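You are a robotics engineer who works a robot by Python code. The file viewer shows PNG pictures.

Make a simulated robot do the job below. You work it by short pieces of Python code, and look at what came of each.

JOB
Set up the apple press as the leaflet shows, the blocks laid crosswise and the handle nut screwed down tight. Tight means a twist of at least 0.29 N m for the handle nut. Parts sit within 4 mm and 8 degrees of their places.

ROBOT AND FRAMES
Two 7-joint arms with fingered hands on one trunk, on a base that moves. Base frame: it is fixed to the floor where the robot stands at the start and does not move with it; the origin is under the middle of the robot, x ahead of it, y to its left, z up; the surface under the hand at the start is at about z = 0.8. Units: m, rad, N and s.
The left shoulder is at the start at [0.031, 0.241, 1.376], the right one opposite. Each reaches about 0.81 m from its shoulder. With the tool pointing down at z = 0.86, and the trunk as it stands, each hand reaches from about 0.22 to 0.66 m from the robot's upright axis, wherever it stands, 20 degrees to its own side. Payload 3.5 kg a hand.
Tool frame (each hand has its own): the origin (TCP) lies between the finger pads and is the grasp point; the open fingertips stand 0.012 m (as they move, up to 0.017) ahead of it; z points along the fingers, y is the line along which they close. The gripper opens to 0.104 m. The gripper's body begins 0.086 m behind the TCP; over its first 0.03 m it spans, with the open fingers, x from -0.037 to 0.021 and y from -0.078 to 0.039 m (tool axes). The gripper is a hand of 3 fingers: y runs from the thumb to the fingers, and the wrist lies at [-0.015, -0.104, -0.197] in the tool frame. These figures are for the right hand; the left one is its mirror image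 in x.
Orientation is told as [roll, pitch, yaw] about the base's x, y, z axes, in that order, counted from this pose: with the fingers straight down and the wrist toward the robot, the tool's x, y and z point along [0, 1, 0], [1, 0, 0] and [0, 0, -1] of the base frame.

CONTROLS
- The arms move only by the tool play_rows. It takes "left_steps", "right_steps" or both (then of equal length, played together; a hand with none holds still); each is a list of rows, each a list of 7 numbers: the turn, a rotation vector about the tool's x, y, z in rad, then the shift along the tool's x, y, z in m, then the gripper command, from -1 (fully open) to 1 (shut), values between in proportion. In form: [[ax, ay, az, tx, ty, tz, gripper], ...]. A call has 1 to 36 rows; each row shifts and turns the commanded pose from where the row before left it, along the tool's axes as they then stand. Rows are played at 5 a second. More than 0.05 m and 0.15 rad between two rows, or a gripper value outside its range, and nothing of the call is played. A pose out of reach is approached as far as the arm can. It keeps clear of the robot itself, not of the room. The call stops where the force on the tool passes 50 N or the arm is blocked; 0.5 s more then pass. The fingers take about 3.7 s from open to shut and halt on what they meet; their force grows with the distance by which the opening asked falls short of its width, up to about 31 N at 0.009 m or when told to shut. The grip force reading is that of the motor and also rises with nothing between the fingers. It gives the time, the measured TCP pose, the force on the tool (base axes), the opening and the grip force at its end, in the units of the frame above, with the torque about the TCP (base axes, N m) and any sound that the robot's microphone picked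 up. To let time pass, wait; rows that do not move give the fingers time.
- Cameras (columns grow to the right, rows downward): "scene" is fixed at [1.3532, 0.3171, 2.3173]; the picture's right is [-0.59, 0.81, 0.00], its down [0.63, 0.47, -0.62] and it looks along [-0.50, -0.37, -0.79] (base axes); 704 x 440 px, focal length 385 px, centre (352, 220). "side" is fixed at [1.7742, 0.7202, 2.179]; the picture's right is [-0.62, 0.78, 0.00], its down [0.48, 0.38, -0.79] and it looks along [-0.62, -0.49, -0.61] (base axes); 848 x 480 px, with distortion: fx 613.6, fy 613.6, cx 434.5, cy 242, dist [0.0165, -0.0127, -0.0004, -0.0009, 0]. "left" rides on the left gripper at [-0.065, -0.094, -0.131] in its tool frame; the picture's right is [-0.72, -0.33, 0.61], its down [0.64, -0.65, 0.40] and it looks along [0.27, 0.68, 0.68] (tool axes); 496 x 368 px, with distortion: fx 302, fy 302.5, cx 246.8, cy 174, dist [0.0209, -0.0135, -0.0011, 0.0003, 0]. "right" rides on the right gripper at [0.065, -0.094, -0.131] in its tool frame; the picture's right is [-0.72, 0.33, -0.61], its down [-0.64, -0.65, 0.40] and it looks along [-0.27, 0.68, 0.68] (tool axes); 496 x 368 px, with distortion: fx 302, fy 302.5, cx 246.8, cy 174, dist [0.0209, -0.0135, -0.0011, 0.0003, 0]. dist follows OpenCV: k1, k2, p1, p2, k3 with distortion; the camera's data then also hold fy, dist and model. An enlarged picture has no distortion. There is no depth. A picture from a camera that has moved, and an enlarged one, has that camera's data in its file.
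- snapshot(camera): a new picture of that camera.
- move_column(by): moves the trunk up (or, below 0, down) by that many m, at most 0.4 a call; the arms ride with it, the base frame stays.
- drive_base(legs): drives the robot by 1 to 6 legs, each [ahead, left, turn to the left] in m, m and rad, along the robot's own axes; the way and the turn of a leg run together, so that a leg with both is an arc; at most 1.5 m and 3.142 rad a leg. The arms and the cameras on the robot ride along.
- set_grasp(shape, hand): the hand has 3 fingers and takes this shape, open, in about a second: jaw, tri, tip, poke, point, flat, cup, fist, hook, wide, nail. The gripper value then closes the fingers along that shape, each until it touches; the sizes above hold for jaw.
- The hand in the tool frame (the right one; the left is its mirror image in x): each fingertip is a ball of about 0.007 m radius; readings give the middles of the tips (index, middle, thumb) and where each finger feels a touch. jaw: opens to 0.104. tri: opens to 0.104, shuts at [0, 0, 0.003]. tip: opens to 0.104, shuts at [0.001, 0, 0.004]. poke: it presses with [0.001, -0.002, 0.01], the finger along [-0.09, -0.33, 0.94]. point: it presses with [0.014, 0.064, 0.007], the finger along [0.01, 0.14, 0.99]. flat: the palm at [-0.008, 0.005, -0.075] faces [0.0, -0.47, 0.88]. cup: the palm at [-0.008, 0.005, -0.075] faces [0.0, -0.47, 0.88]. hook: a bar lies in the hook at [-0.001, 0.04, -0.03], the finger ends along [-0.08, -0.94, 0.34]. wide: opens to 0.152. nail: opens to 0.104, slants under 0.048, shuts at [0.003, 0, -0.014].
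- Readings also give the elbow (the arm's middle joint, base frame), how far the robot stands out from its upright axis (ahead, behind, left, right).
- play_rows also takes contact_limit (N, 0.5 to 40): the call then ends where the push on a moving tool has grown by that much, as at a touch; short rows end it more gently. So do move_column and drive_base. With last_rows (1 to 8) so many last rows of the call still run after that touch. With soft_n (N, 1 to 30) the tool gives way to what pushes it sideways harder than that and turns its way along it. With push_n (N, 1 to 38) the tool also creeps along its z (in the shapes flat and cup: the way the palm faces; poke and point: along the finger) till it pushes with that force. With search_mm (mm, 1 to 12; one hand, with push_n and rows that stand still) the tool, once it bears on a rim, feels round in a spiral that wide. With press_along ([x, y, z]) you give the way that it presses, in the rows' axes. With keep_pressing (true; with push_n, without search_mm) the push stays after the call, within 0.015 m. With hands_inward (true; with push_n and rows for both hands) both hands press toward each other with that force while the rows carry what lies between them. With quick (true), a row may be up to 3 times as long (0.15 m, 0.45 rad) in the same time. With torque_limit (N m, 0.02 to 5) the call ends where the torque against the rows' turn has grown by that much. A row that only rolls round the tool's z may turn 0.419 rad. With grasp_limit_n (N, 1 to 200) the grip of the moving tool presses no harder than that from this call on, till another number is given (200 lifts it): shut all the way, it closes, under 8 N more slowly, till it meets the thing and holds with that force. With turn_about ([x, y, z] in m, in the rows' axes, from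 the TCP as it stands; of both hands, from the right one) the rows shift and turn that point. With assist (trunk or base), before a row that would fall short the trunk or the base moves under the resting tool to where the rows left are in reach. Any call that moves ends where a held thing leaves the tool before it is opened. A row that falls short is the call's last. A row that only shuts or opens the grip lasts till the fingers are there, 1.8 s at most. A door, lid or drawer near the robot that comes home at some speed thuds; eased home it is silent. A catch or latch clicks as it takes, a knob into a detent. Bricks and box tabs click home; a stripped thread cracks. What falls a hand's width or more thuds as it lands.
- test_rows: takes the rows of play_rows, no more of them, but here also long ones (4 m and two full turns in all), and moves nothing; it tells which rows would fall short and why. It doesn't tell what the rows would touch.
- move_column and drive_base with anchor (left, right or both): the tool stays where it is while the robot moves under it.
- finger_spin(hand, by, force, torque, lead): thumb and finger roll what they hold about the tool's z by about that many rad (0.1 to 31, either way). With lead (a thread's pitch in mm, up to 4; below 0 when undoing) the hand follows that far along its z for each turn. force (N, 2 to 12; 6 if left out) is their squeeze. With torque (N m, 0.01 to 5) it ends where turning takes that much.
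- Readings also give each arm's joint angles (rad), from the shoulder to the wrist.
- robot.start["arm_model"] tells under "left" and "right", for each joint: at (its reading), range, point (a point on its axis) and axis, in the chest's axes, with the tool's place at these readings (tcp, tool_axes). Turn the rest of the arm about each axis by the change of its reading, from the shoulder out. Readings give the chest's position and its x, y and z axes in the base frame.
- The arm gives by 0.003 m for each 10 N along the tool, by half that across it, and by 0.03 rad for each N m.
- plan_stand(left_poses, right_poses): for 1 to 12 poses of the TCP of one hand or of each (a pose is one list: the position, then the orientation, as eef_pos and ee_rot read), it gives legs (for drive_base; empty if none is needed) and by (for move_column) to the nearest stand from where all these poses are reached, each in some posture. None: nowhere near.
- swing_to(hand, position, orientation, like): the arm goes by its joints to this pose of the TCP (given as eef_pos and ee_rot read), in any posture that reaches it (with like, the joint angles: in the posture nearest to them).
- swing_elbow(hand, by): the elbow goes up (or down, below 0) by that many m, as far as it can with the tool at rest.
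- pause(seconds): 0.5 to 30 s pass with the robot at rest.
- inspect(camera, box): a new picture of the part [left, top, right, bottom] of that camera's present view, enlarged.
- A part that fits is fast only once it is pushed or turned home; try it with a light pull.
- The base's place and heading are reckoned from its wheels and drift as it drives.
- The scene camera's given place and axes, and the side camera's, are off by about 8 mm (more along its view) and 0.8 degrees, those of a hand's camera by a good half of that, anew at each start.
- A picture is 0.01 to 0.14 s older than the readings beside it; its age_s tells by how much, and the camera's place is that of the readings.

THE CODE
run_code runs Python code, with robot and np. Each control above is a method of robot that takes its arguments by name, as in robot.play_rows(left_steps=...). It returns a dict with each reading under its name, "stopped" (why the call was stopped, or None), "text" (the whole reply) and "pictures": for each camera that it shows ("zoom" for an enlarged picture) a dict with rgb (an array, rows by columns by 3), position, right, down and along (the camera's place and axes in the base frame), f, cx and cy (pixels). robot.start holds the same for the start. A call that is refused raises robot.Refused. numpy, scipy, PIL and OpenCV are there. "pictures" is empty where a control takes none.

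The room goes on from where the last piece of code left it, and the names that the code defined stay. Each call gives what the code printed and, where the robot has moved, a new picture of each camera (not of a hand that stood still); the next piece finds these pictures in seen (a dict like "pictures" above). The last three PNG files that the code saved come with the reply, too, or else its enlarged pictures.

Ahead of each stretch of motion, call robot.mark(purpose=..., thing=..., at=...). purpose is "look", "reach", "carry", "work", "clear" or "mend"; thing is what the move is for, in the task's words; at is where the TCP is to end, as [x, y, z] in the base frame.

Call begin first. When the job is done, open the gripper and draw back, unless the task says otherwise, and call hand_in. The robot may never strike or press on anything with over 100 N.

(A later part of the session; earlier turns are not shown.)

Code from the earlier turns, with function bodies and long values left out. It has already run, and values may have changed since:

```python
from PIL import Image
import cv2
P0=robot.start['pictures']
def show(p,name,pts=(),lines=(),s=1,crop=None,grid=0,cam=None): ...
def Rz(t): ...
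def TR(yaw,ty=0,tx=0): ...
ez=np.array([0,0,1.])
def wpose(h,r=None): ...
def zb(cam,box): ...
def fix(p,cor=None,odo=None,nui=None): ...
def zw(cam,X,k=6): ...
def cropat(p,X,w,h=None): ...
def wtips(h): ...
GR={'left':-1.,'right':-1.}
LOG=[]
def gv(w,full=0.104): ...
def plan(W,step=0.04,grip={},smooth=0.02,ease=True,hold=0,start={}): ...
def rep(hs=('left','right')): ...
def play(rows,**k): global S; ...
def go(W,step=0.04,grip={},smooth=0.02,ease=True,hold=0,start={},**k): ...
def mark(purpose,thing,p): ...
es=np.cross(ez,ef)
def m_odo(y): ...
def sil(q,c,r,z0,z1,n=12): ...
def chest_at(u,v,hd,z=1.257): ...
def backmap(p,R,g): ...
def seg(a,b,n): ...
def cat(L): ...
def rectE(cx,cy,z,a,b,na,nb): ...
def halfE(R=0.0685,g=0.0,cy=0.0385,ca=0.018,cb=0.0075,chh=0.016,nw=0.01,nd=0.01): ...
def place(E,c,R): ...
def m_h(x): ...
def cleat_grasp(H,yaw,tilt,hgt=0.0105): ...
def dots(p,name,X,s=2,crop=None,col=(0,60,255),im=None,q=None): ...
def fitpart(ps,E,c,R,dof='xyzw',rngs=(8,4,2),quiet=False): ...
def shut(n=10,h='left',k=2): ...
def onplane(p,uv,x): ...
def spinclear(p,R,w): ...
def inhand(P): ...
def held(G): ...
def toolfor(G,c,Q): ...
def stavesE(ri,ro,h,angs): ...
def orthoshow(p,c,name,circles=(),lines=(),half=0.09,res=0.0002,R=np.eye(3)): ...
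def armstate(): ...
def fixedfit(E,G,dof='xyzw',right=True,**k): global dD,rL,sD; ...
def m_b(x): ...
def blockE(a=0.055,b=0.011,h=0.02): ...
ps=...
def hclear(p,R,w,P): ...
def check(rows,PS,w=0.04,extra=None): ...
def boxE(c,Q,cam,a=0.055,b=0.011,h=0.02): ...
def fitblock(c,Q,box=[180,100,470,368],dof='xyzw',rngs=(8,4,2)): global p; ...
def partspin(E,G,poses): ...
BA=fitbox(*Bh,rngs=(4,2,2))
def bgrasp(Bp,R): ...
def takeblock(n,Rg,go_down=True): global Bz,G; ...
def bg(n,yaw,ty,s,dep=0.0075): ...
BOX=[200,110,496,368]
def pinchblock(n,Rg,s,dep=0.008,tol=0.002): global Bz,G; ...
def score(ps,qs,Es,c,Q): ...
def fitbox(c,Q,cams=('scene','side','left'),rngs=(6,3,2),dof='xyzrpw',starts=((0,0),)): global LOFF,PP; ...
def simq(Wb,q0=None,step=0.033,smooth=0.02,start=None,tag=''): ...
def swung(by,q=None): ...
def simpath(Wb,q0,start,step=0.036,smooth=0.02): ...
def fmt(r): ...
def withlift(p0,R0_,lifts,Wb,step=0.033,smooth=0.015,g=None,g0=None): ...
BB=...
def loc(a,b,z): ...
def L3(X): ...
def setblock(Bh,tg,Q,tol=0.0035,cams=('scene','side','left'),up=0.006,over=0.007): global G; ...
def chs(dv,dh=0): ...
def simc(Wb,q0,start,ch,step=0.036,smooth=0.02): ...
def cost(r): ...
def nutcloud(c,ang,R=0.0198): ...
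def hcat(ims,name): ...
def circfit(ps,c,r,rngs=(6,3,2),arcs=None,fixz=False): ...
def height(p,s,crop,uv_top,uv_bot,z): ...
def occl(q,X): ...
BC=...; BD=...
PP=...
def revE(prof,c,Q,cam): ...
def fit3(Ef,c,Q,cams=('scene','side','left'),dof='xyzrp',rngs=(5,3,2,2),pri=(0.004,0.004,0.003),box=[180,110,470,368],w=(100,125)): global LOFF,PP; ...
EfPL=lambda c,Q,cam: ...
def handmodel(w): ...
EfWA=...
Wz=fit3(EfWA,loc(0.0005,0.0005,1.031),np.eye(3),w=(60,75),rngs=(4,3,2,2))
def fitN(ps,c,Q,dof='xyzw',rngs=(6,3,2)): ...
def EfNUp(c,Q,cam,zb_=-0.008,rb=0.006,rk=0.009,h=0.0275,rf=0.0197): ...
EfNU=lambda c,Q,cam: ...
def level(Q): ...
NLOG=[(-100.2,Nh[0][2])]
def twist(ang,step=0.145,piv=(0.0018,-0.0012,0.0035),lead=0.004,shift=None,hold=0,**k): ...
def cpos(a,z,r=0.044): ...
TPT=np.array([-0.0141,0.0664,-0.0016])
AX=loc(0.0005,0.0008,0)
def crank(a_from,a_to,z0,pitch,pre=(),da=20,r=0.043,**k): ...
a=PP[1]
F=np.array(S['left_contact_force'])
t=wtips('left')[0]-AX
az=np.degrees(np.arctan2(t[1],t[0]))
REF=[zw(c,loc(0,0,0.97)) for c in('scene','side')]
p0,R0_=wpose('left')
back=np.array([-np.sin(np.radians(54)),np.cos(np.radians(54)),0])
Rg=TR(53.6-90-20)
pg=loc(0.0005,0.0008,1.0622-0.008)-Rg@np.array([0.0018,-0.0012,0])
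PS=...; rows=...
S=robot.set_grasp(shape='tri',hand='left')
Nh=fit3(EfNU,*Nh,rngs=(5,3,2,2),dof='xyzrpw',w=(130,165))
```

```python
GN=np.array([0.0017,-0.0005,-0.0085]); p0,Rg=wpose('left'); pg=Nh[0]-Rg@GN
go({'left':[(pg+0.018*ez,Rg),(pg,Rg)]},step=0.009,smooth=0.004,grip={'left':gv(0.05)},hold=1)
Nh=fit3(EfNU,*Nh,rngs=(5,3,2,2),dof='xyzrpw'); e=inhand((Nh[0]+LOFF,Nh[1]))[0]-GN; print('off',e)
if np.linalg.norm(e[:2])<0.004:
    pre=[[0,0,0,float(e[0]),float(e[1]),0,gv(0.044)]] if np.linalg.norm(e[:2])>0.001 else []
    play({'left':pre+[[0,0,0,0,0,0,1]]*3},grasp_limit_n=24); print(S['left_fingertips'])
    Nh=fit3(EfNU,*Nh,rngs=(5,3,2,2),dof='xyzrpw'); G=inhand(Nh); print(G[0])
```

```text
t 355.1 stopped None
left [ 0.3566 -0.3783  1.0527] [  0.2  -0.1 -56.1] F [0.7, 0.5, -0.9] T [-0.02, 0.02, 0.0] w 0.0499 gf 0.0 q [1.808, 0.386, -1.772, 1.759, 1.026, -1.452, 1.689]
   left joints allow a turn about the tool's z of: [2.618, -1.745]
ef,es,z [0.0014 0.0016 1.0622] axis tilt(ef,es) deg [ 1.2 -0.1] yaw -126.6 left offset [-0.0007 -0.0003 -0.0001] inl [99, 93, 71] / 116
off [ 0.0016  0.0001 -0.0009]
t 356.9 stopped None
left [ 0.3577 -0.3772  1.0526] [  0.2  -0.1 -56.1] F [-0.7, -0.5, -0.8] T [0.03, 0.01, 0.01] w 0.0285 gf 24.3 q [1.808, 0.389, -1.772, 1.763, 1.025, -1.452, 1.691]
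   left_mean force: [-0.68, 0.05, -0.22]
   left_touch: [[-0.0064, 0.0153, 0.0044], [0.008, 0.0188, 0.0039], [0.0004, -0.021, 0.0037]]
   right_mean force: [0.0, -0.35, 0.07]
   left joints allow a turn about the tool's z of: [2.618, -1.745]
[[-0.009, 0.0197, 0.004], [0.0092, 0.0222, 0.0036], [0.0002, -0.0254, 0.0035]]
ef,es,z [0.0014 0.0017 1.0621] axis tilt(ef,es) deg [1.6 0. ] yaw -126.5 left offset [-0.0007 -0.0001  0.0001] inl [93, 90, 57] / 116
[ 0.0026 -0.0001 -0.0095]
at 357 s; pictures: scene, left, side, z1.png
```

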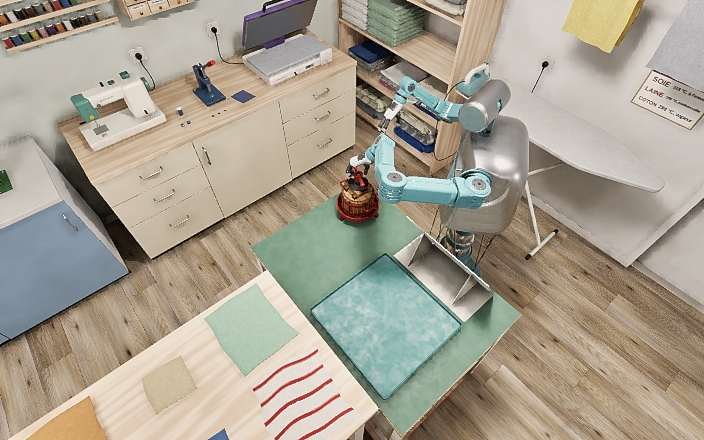

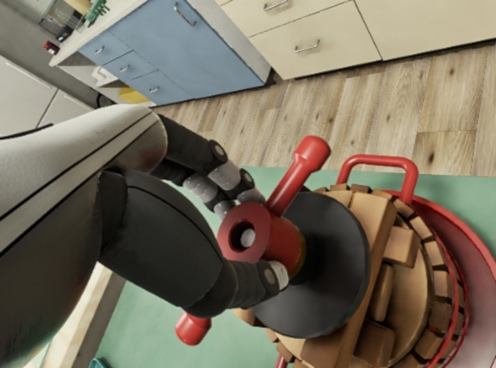

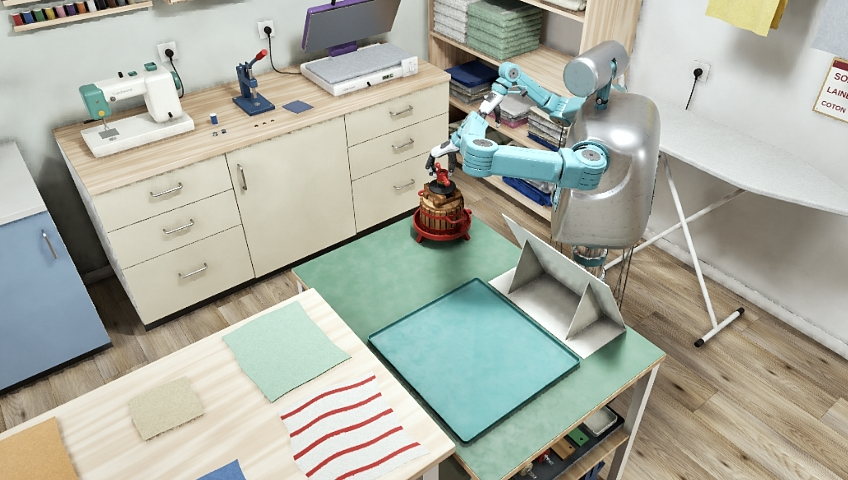

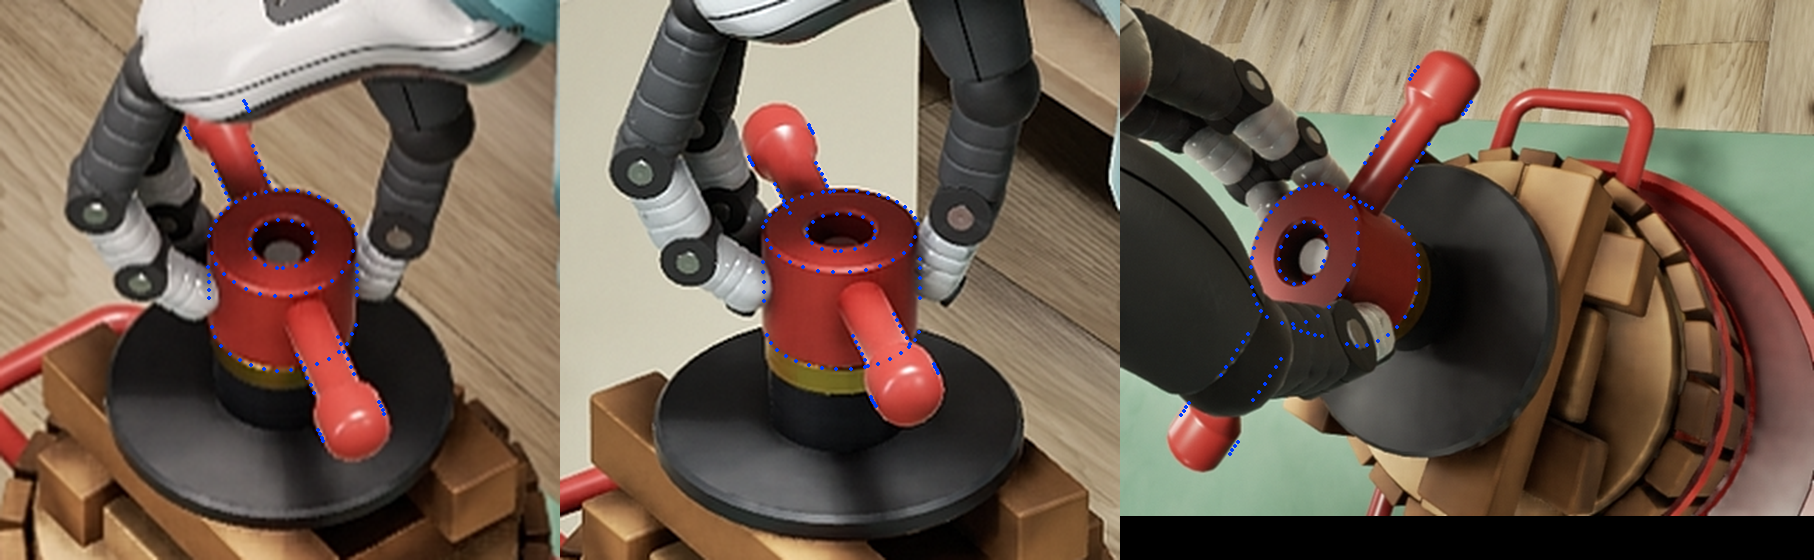

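```python
mark('work','handle nut',wpose('left')[0])
twist(np.radians(50),step=0.03,torque_limit=0.40); print(S['left_fingertips'])
q=fix(zb('left',BOX))
best=None
for f in (0,0.25,0.5,0.75,1):
    yh=np.degrees(np.arctan2(held(G)[1][1,0],held(G)[1][0,0])); y=-126.5+f*((yh+126.5+180)%360-180)
    ps=[zw(c,Nh[0]-0.015*ez) for c in('scene','side')] if f==0 else ps
    r=fitN(ps,Nh[0],Rz(np.radians(y)),dof='xyzw',rngs=(5,3,2)); sc=sum(score([p],[fix(p)],[EfNU(*r,fix(p)['position'])],*r) for p in ps)
    if best is None or sc>best[0]: best=(sc,r)
Nh=fit3(EfNU,*best[1],rngs=(4,3,2,2),dof='xyzrpw',w=(130,165))
```

```text
t 361.5 stopped stopped in row 12 (left hand): the torque grew by the amount asked; the commanded pose is now the measured one
left [ 0.3562 -0.3779  1.0529] [  0.1  -0.2 -73.8] F [-2.4, -0.2, -0.3] T [0.02, -0.01, 0.41] w 0.0267 gf 24.1 q [1.801, 0.485, -1.78, 1.815, 1.007, -1.241, 1.41]
   left_touch: [[-0.0086, 0.0151, 0.0041], [0.0089, 0.0174, 0.0035], [0.0006, -0.0216, 0.003]]
   left joints allow a turn about the tool's z of: [2.269, -2.094]
   stopped in row 12 (left hand): the torque grew by the amount asked; the commanded pose is now the measured one
[[-0.009, 0.0197, 0.004], [0.0098, 0.0214, 0.0041], [-0.0009, -0.0257, 0.0025]]
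nut [ 0.3606 -0.3748  1.0636] [   0.    0. -126.] [71, 69] 116
nut [ 0.3604 -0.3751  1.0633] [   0.     0.  -134.7] [101, 93] 116
nut [ 0.3606 -0.375   1.0634] [   0.     0.  -134.7] [98, 97] 116
nut [ 0.3606 -0.375   1.0634] [   0.     0.  -134.8] [99, 94] 116
nut [ 0.3608 -0.3751  1.0635] [   0.     0.  -143.8] [72, 66] 116
ef,es,z [0.0015 0.0019 1.0627] axis tilt(ef,es) deg [ 0.2 -0. ] yaw -134.8 left offset [-0.0021 -0.0005 -0.0001] inl [97, 98, 73] / 116
at 362 s; pictures: scene, left, side, z1.png
```

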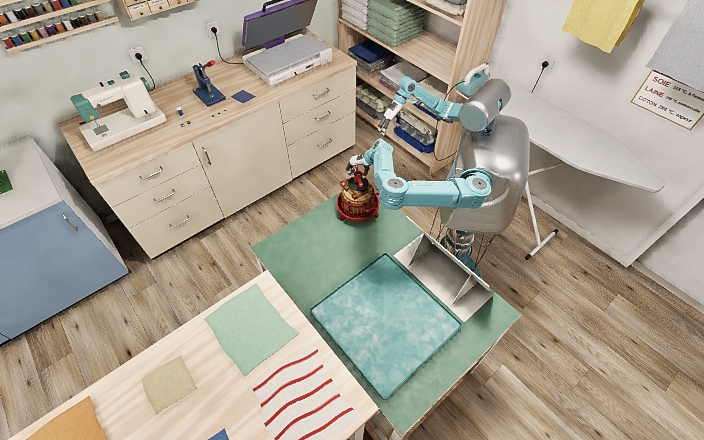

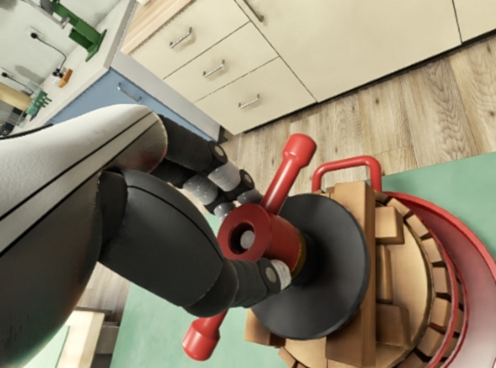

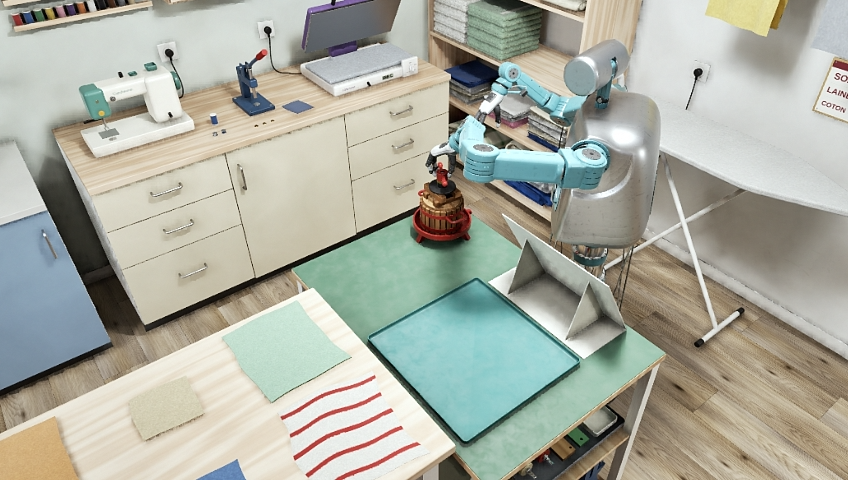

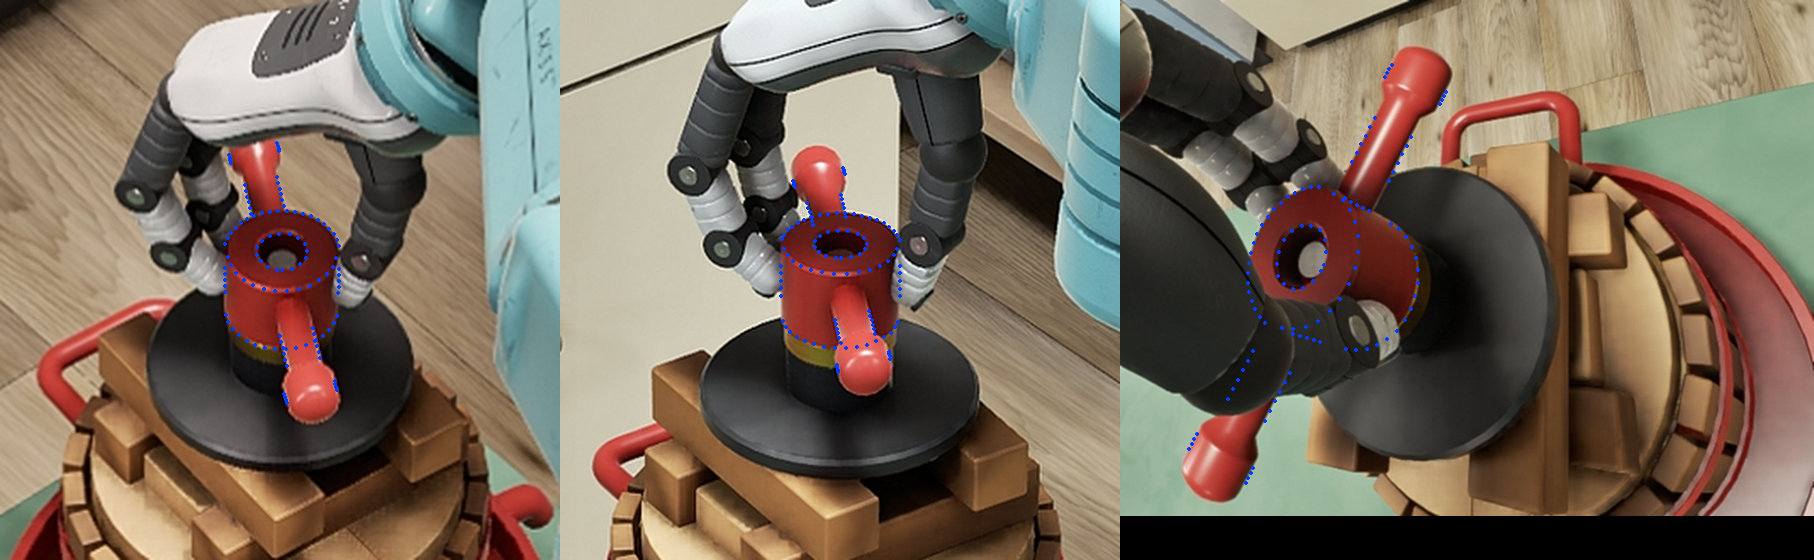

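```python
S=robot.pause(seconds=0.5); rep(['left'])
if S['left_ft_torque'][2]>0.36:
    mark('clear','handle nut',wpose('left')[0]+0.06*ez)
    play({'left':[[0,0,0,0,0,0,gv(0.055)]]*2})
    Nr=fit3(EfNU,*Nh,rngs=(5,3,2,2),dof='xyzrpw',w=(130,165))
```

```text
t 362.0 stopped None
left [ 0.3561 -0.3779  1.0529] [  0.1  -0.5 -73.5] F [-2.2, -0.6, 0.0] T [0.02, -0.02, 0.39] w 0.0268 gf 23.9 q [1.801, 0.485, -1.78, 1.815, 1.007, -1.241, 1.41]
   left_mean force: [-2.38, -0.04, -0.24]
   left_touch: [[-0.007, 0.0157, 0.0036], [0.0089, 0.0174, 0.0038], [0.0, -0.021, 0.0027]]
   right_mean force: [0.33, 0.04, -0.32]
t 363.6 stopped None
left [ 0.357  -0.3783  1.0523] [  0.1  -0.3 -74.4] F [0.5, 0.2, 0.2] T [0.01, -0.01, -0.03] w 0.0554 gf 0.1 q [1.801, 0.49, -1.78, 1.815, 1.009, -1.232, 1.398]
   left_mean force: [-0.48, -0.25, 0.03]
   right_mean force: [0.1, -0.05, -0.24]
   left joints allow a turn about the tool's z of: [2.269, -2.094]
ef,es,z [0.0016 0.0019 1.0627] axis tilt(ef,es) deg [ 0.4 -0.1] yaw -134.5 left offset [-0.0018  0.0005 -0.0009] inl [103, 97, 72] / 116
at 364 s; pictures: scene, left, side, z1.png
```

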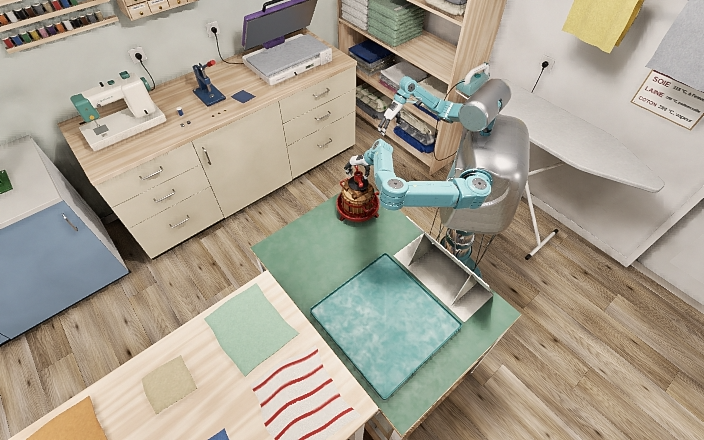

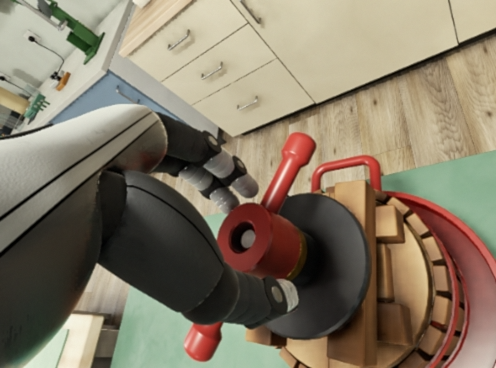

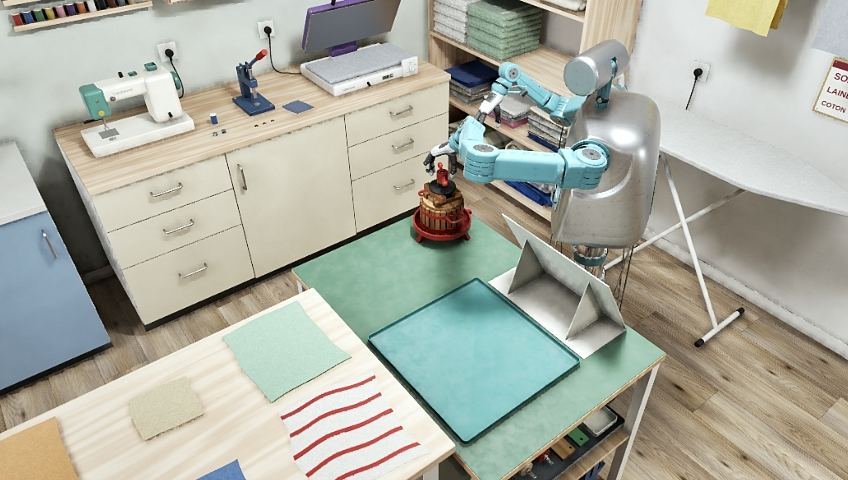

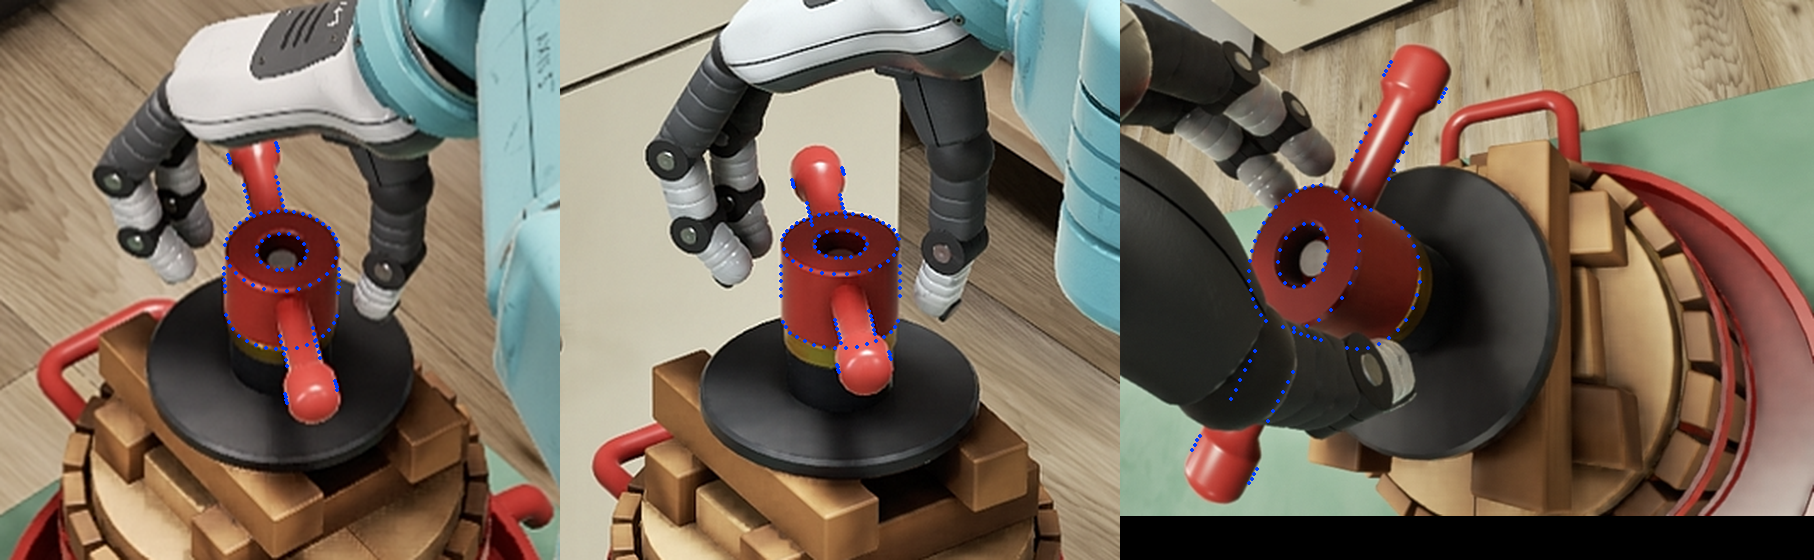

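```python
p0,R0_=wpose('left'); pe=loc(0.03,0.15,1.15)
rows,PS=withlift(p0,R0_,[0.008,0.024],[(p0+0.055*ez+0.005*es,R0_),(pe,TR(-105))],step=0.036,smooth=0.012,g=-1,g0=gv(0.07))
if check(rows,PS,0.06):
    mark('clear','handle nut',pe); play(rows); armstate()
ims=[]
for nm,b in (('upper near',BC),('upper far',BD),('lower right',BA),('lower left',BB)):
    print(nm,end=' '); fitbox(*b,cams=('scene','side'),dof='xyw',rngs=(3,2,2))
NOW=[zw(c,loc(0,0,0.97)) for c in('scene','side')]
hcat([show(p,'z1.png',s=s,crop=cropat(p,loc(0,0,0.97),w,h)) for p,s,w,h in zip([REF[1],NOW[1]],(2,2),(190,190),(235,235))],'z1.png')
a=zw('scene',loc(0,0,0.93)); b=zb('left',[190,30,490,255])
hcat([show(a,'z2.png',s=1.8,crop=cropat(a,loc(0,0,0.93),190,200)),show(b,'z2.png',s=1.95)],'z2.png')
```

```text
9 rows q [ 2.    1.1  -1.63  2.19  1.51 -1.11  0.55] sw 90.0 err 0.0 clear [0.159 0.185 0.189 0.196 0.149] lim [0.97 0.89 0.79 0.32 1.35 0.73 1.62] dq 0.19 spin 0.0193 every row is in reach
t 365.9 stopped None
left [ 0.4317 -0.2411  1.1514] [   0.1   -0.2 -105. ] F [-0.4, -0.2, 0.0] T [0.0, 0.03, -0.02] w 0.0977 gf 0.0 q [1.974, 1.114, -1.606, 2.199, 1.51, -1.119, 0.541]
   left joints allow a turn about the tool's z of: [3.316, -2.793]
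swivel 89.1 clear [0.16  0.232 0.188 0.195 0.148] chest [0.0985, 0.0778, 1.2608]
upper near block ef,es,z [-0.0314  0.0011  0.9966] rpy [ 0.   0.  69.2] left offset [0. 0. 0.] inl [21, 16]
upper far block ef,es,z [ 0.0309 -0.0003  0.996 ] rpy [   0.     0.  -108.8] left offset [0. 0. 0.] inl [39, 33]
lower right block ef,es,z [-0.0016 -0.0315  0.9752] rpy [ -1.1  -0.  -16.6] left offset [0. 0. 0.] inl [24, 20]
lower left block ef,es,z [0.     0.0304 0.975 ] rpy [  0.    0.  -17.5] left offset [0. 0. 0.] inl [38, 40]
at 374 s; pictures: scene, left, side, z1.png, z2.png
```

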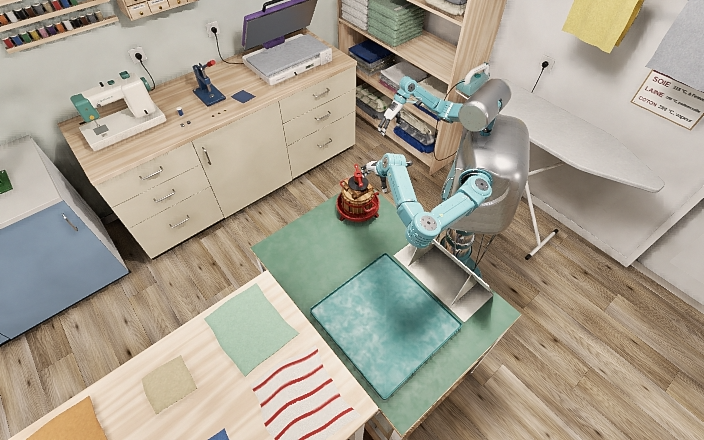

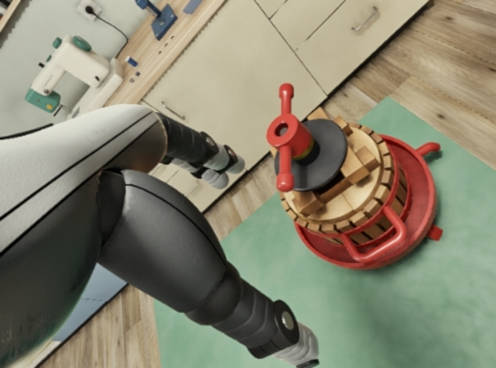

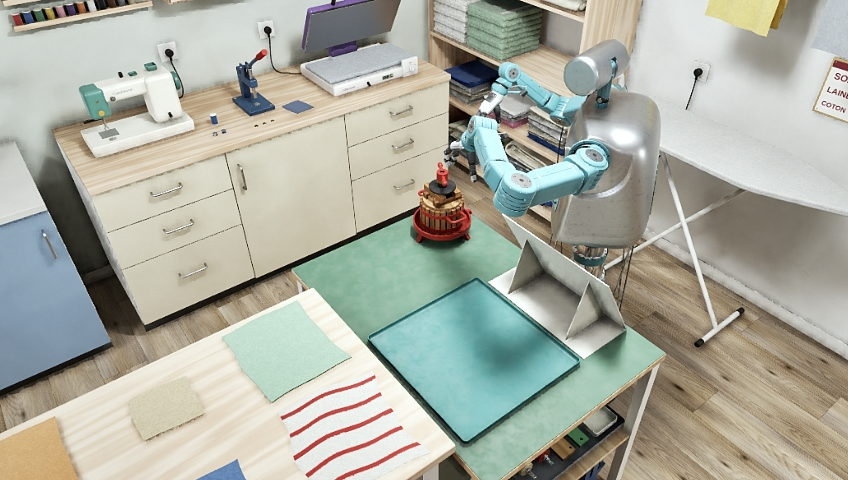

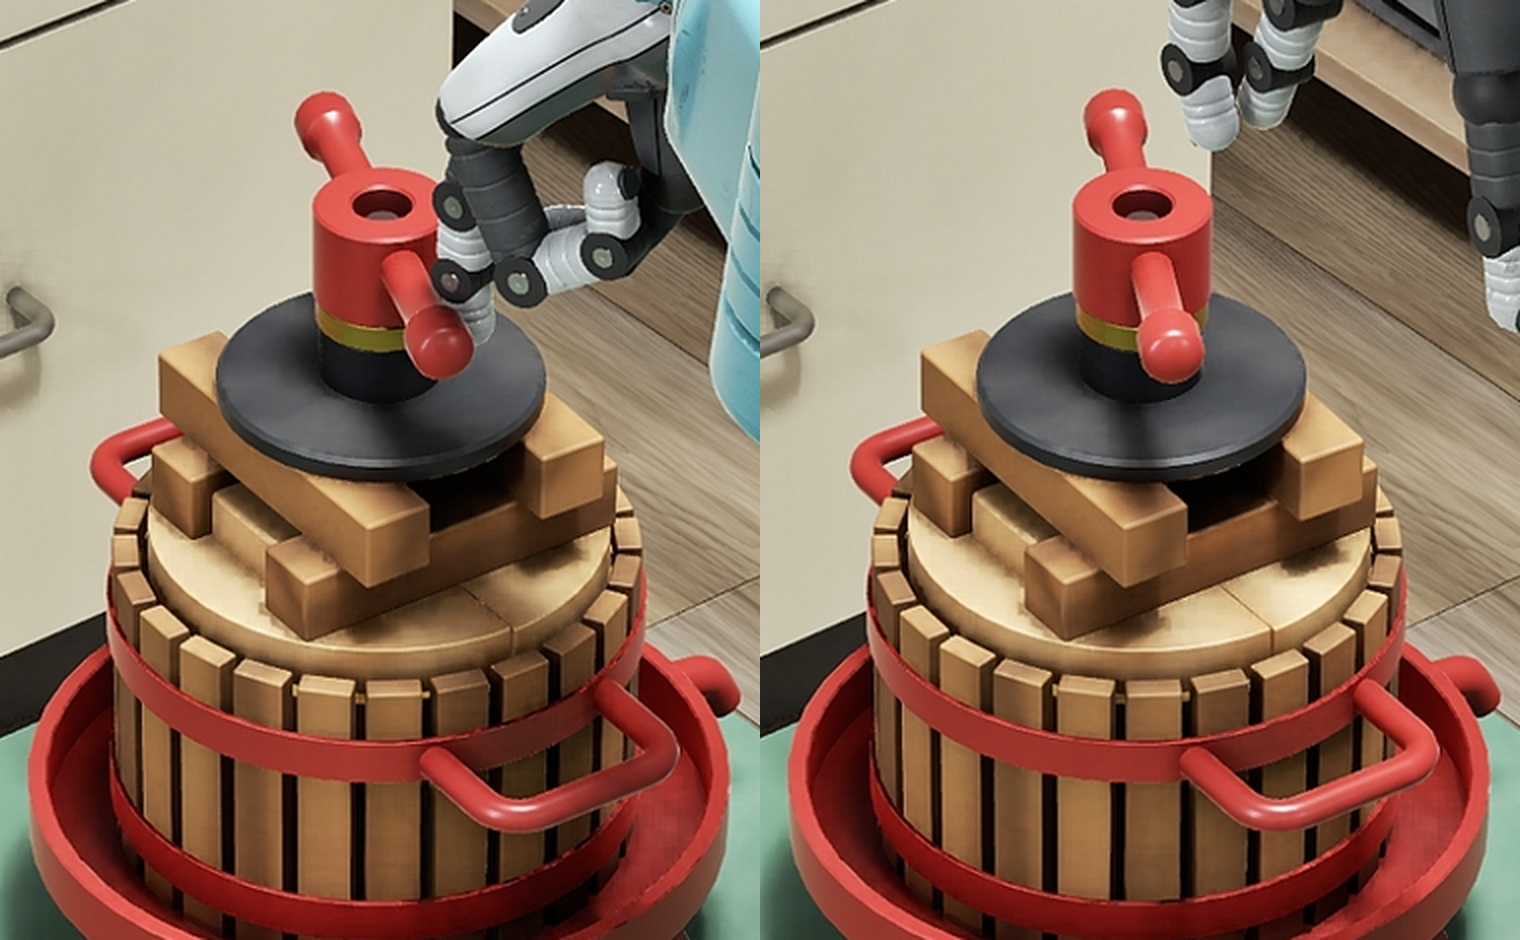

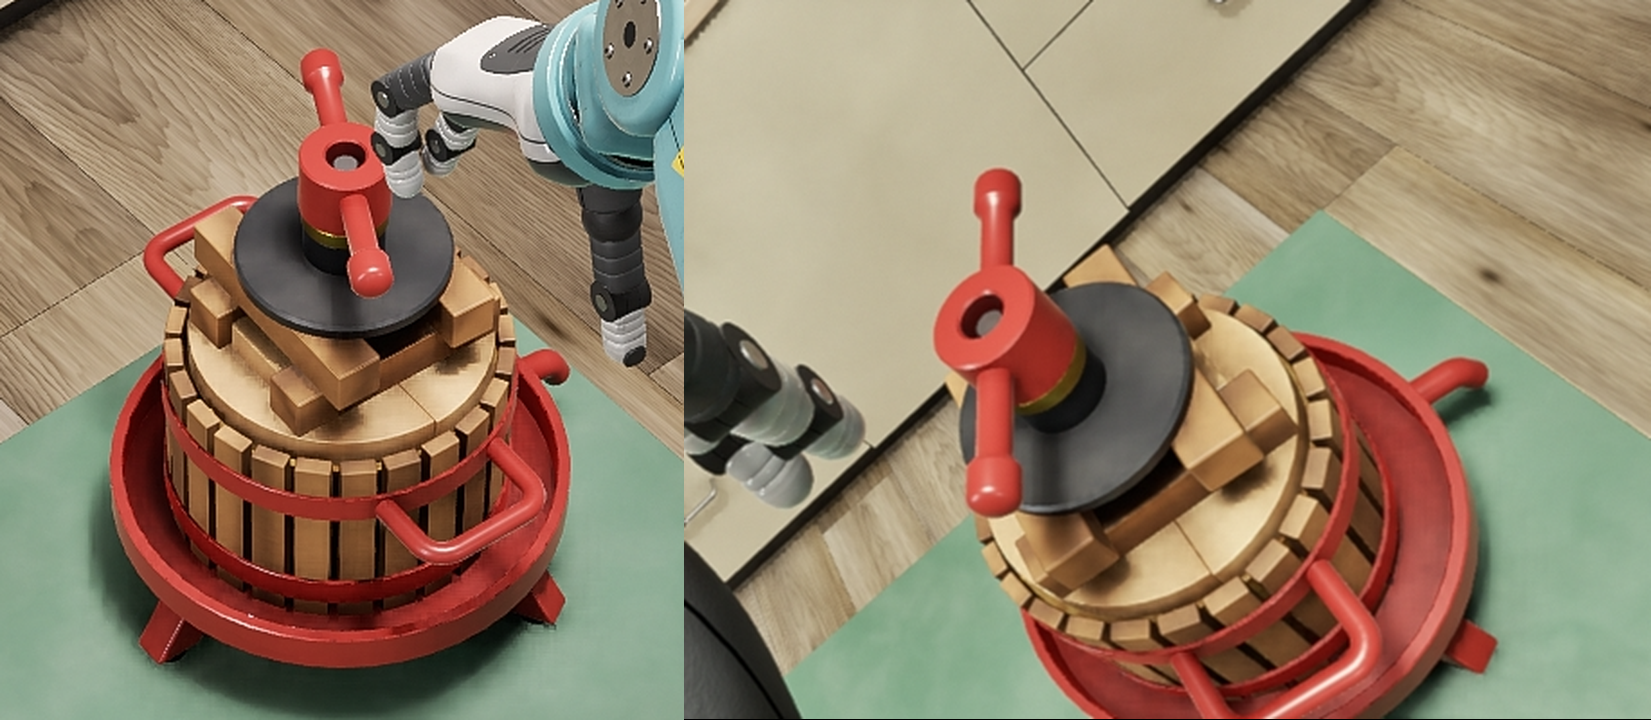

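```python
Nr2=fit3(EfNU,*Nr,cams=('scene','side'),rngs=(4,3,2,2),dof='xyzrpw',w=(130,165))
ims=[]
for c in('scene','side'):
    a=np.asarray(P0[c]['rgb']).astype(float); b=np.asarray(robot.snapshot(camera=c)['pictures'][c]['rgb']).astype(float)
    ims.append(Image.fromarray(np.clip(np.abs(a-b*a.mean()/b.mean()).max(2)*4,0,255).astype(np.uint8)).convert('RGB'))
hcat(ims,'z1.png')
print([l for _,_,r in LOG[-45:] for l in r['text'].split('\n') if 'sound' in l or 'heard' in l or 'crack' in l or 'thud' in l])
```

```text
ef,es,z [0.0014 0.002  1.0623] axis tilt(ef,es) deg [0.8 1.8] yaw -134.1 left offset [0. 0. 0.] inl [100, 91] / 116
[]
at 378 s; pictures: z1.png
```

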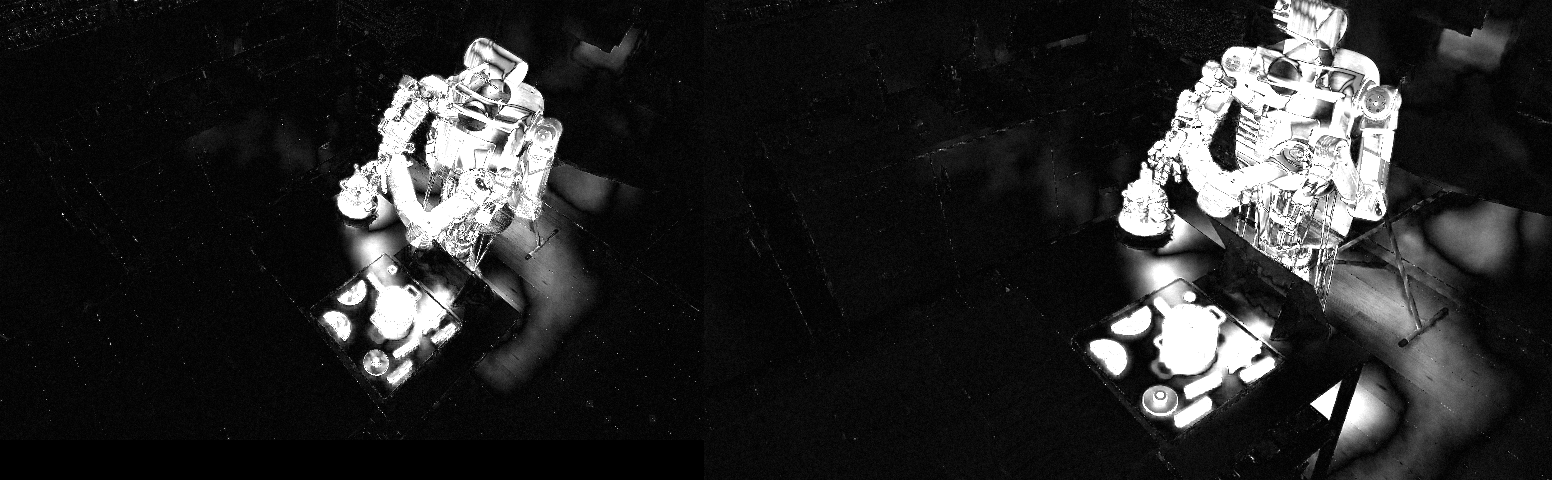

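```python
S=robot.pause(seconds=5)
N2=[zw(c,loc(0,0,0.97)) for c in('scene','side')]
for a,b in zip(NOW,N2):
    for s in(1,-1):
        cr=cropat(a,Nr[0]-0.01*ez+s*0.06*Nr[1][:,0],24)
        A,B_=[(lambda z:(z[...,0]-z[...,1]).astype(np.float32))(np.asarray(Image.fromarray(p['rgb']).crop(cr)).astype(float)) for p in(a,b)]
        Wm=np.eye(2,3,dtype=np.float32); cc,Wm=cv2.findTransformECC(A,B_,Wm,cv2.MOTION_TRANSLATION); print(a['cam'],s,Wm[:,2].round(2),round(cc,3))
for ps in (NOW,N2): fitN(ps,Nr[0],Rz(np.radians(-134.5)),dof='xyzw',rngs=(3,2,2))
print(S['t'])
```

```text
scene 1 [0.02 0.01] 1.0
scene -1 [-0.01  0.03] 1.0
side 1 [0. 0.] 1.0
side -1 [ 0.01 -0.01] 1.0
nut [ 0.3599 -0.3755  1.0626] [   0.     0.  -134.5] [103, 87] 116
nut [ 0.3599 -0.3755  1.0626] [   0.     0.  -134.5] [103, 88] 116
384.8
at 386 s; pictures: scene, side, 709_zoom.png, 710_zoom.png
```

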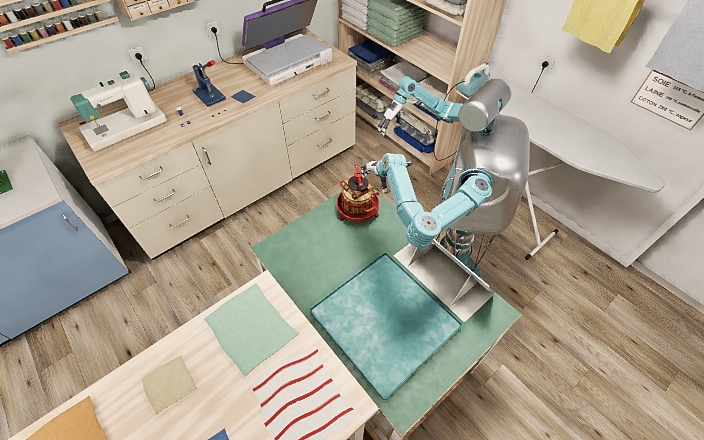

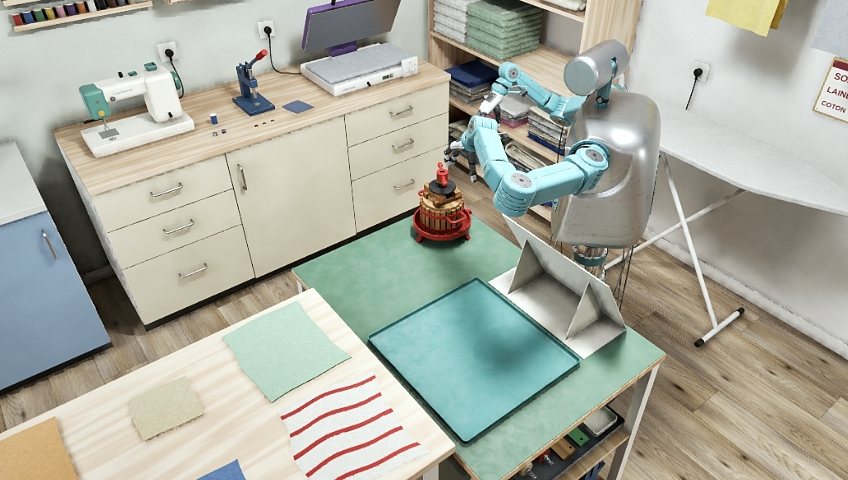

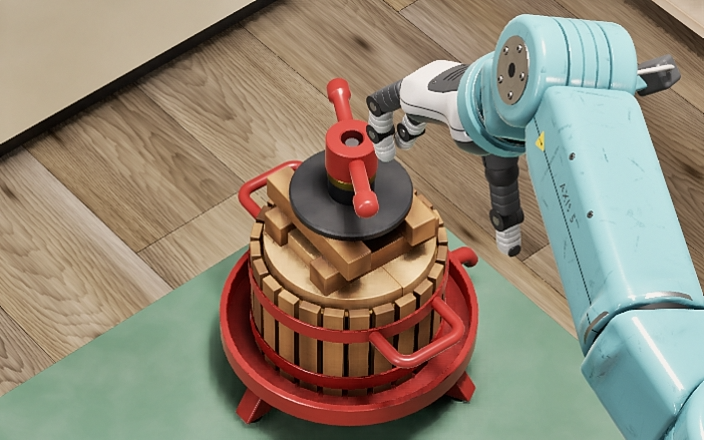

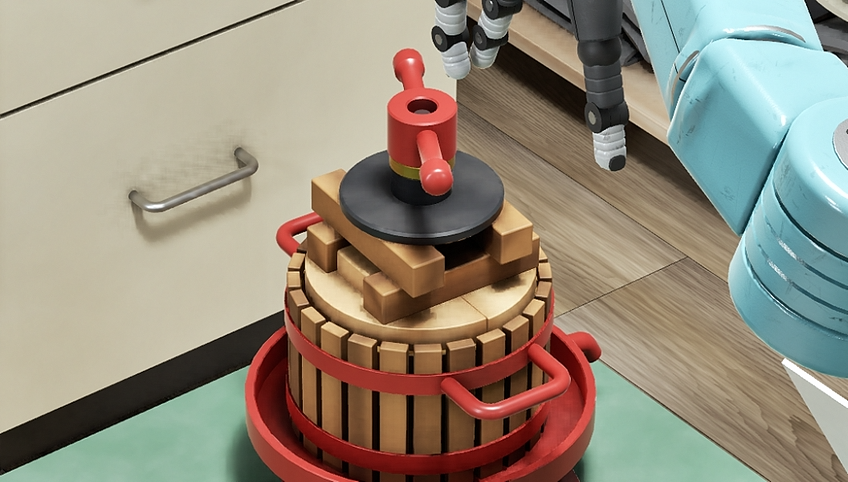

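Request:
hand_in()

```text
Handed in.
```

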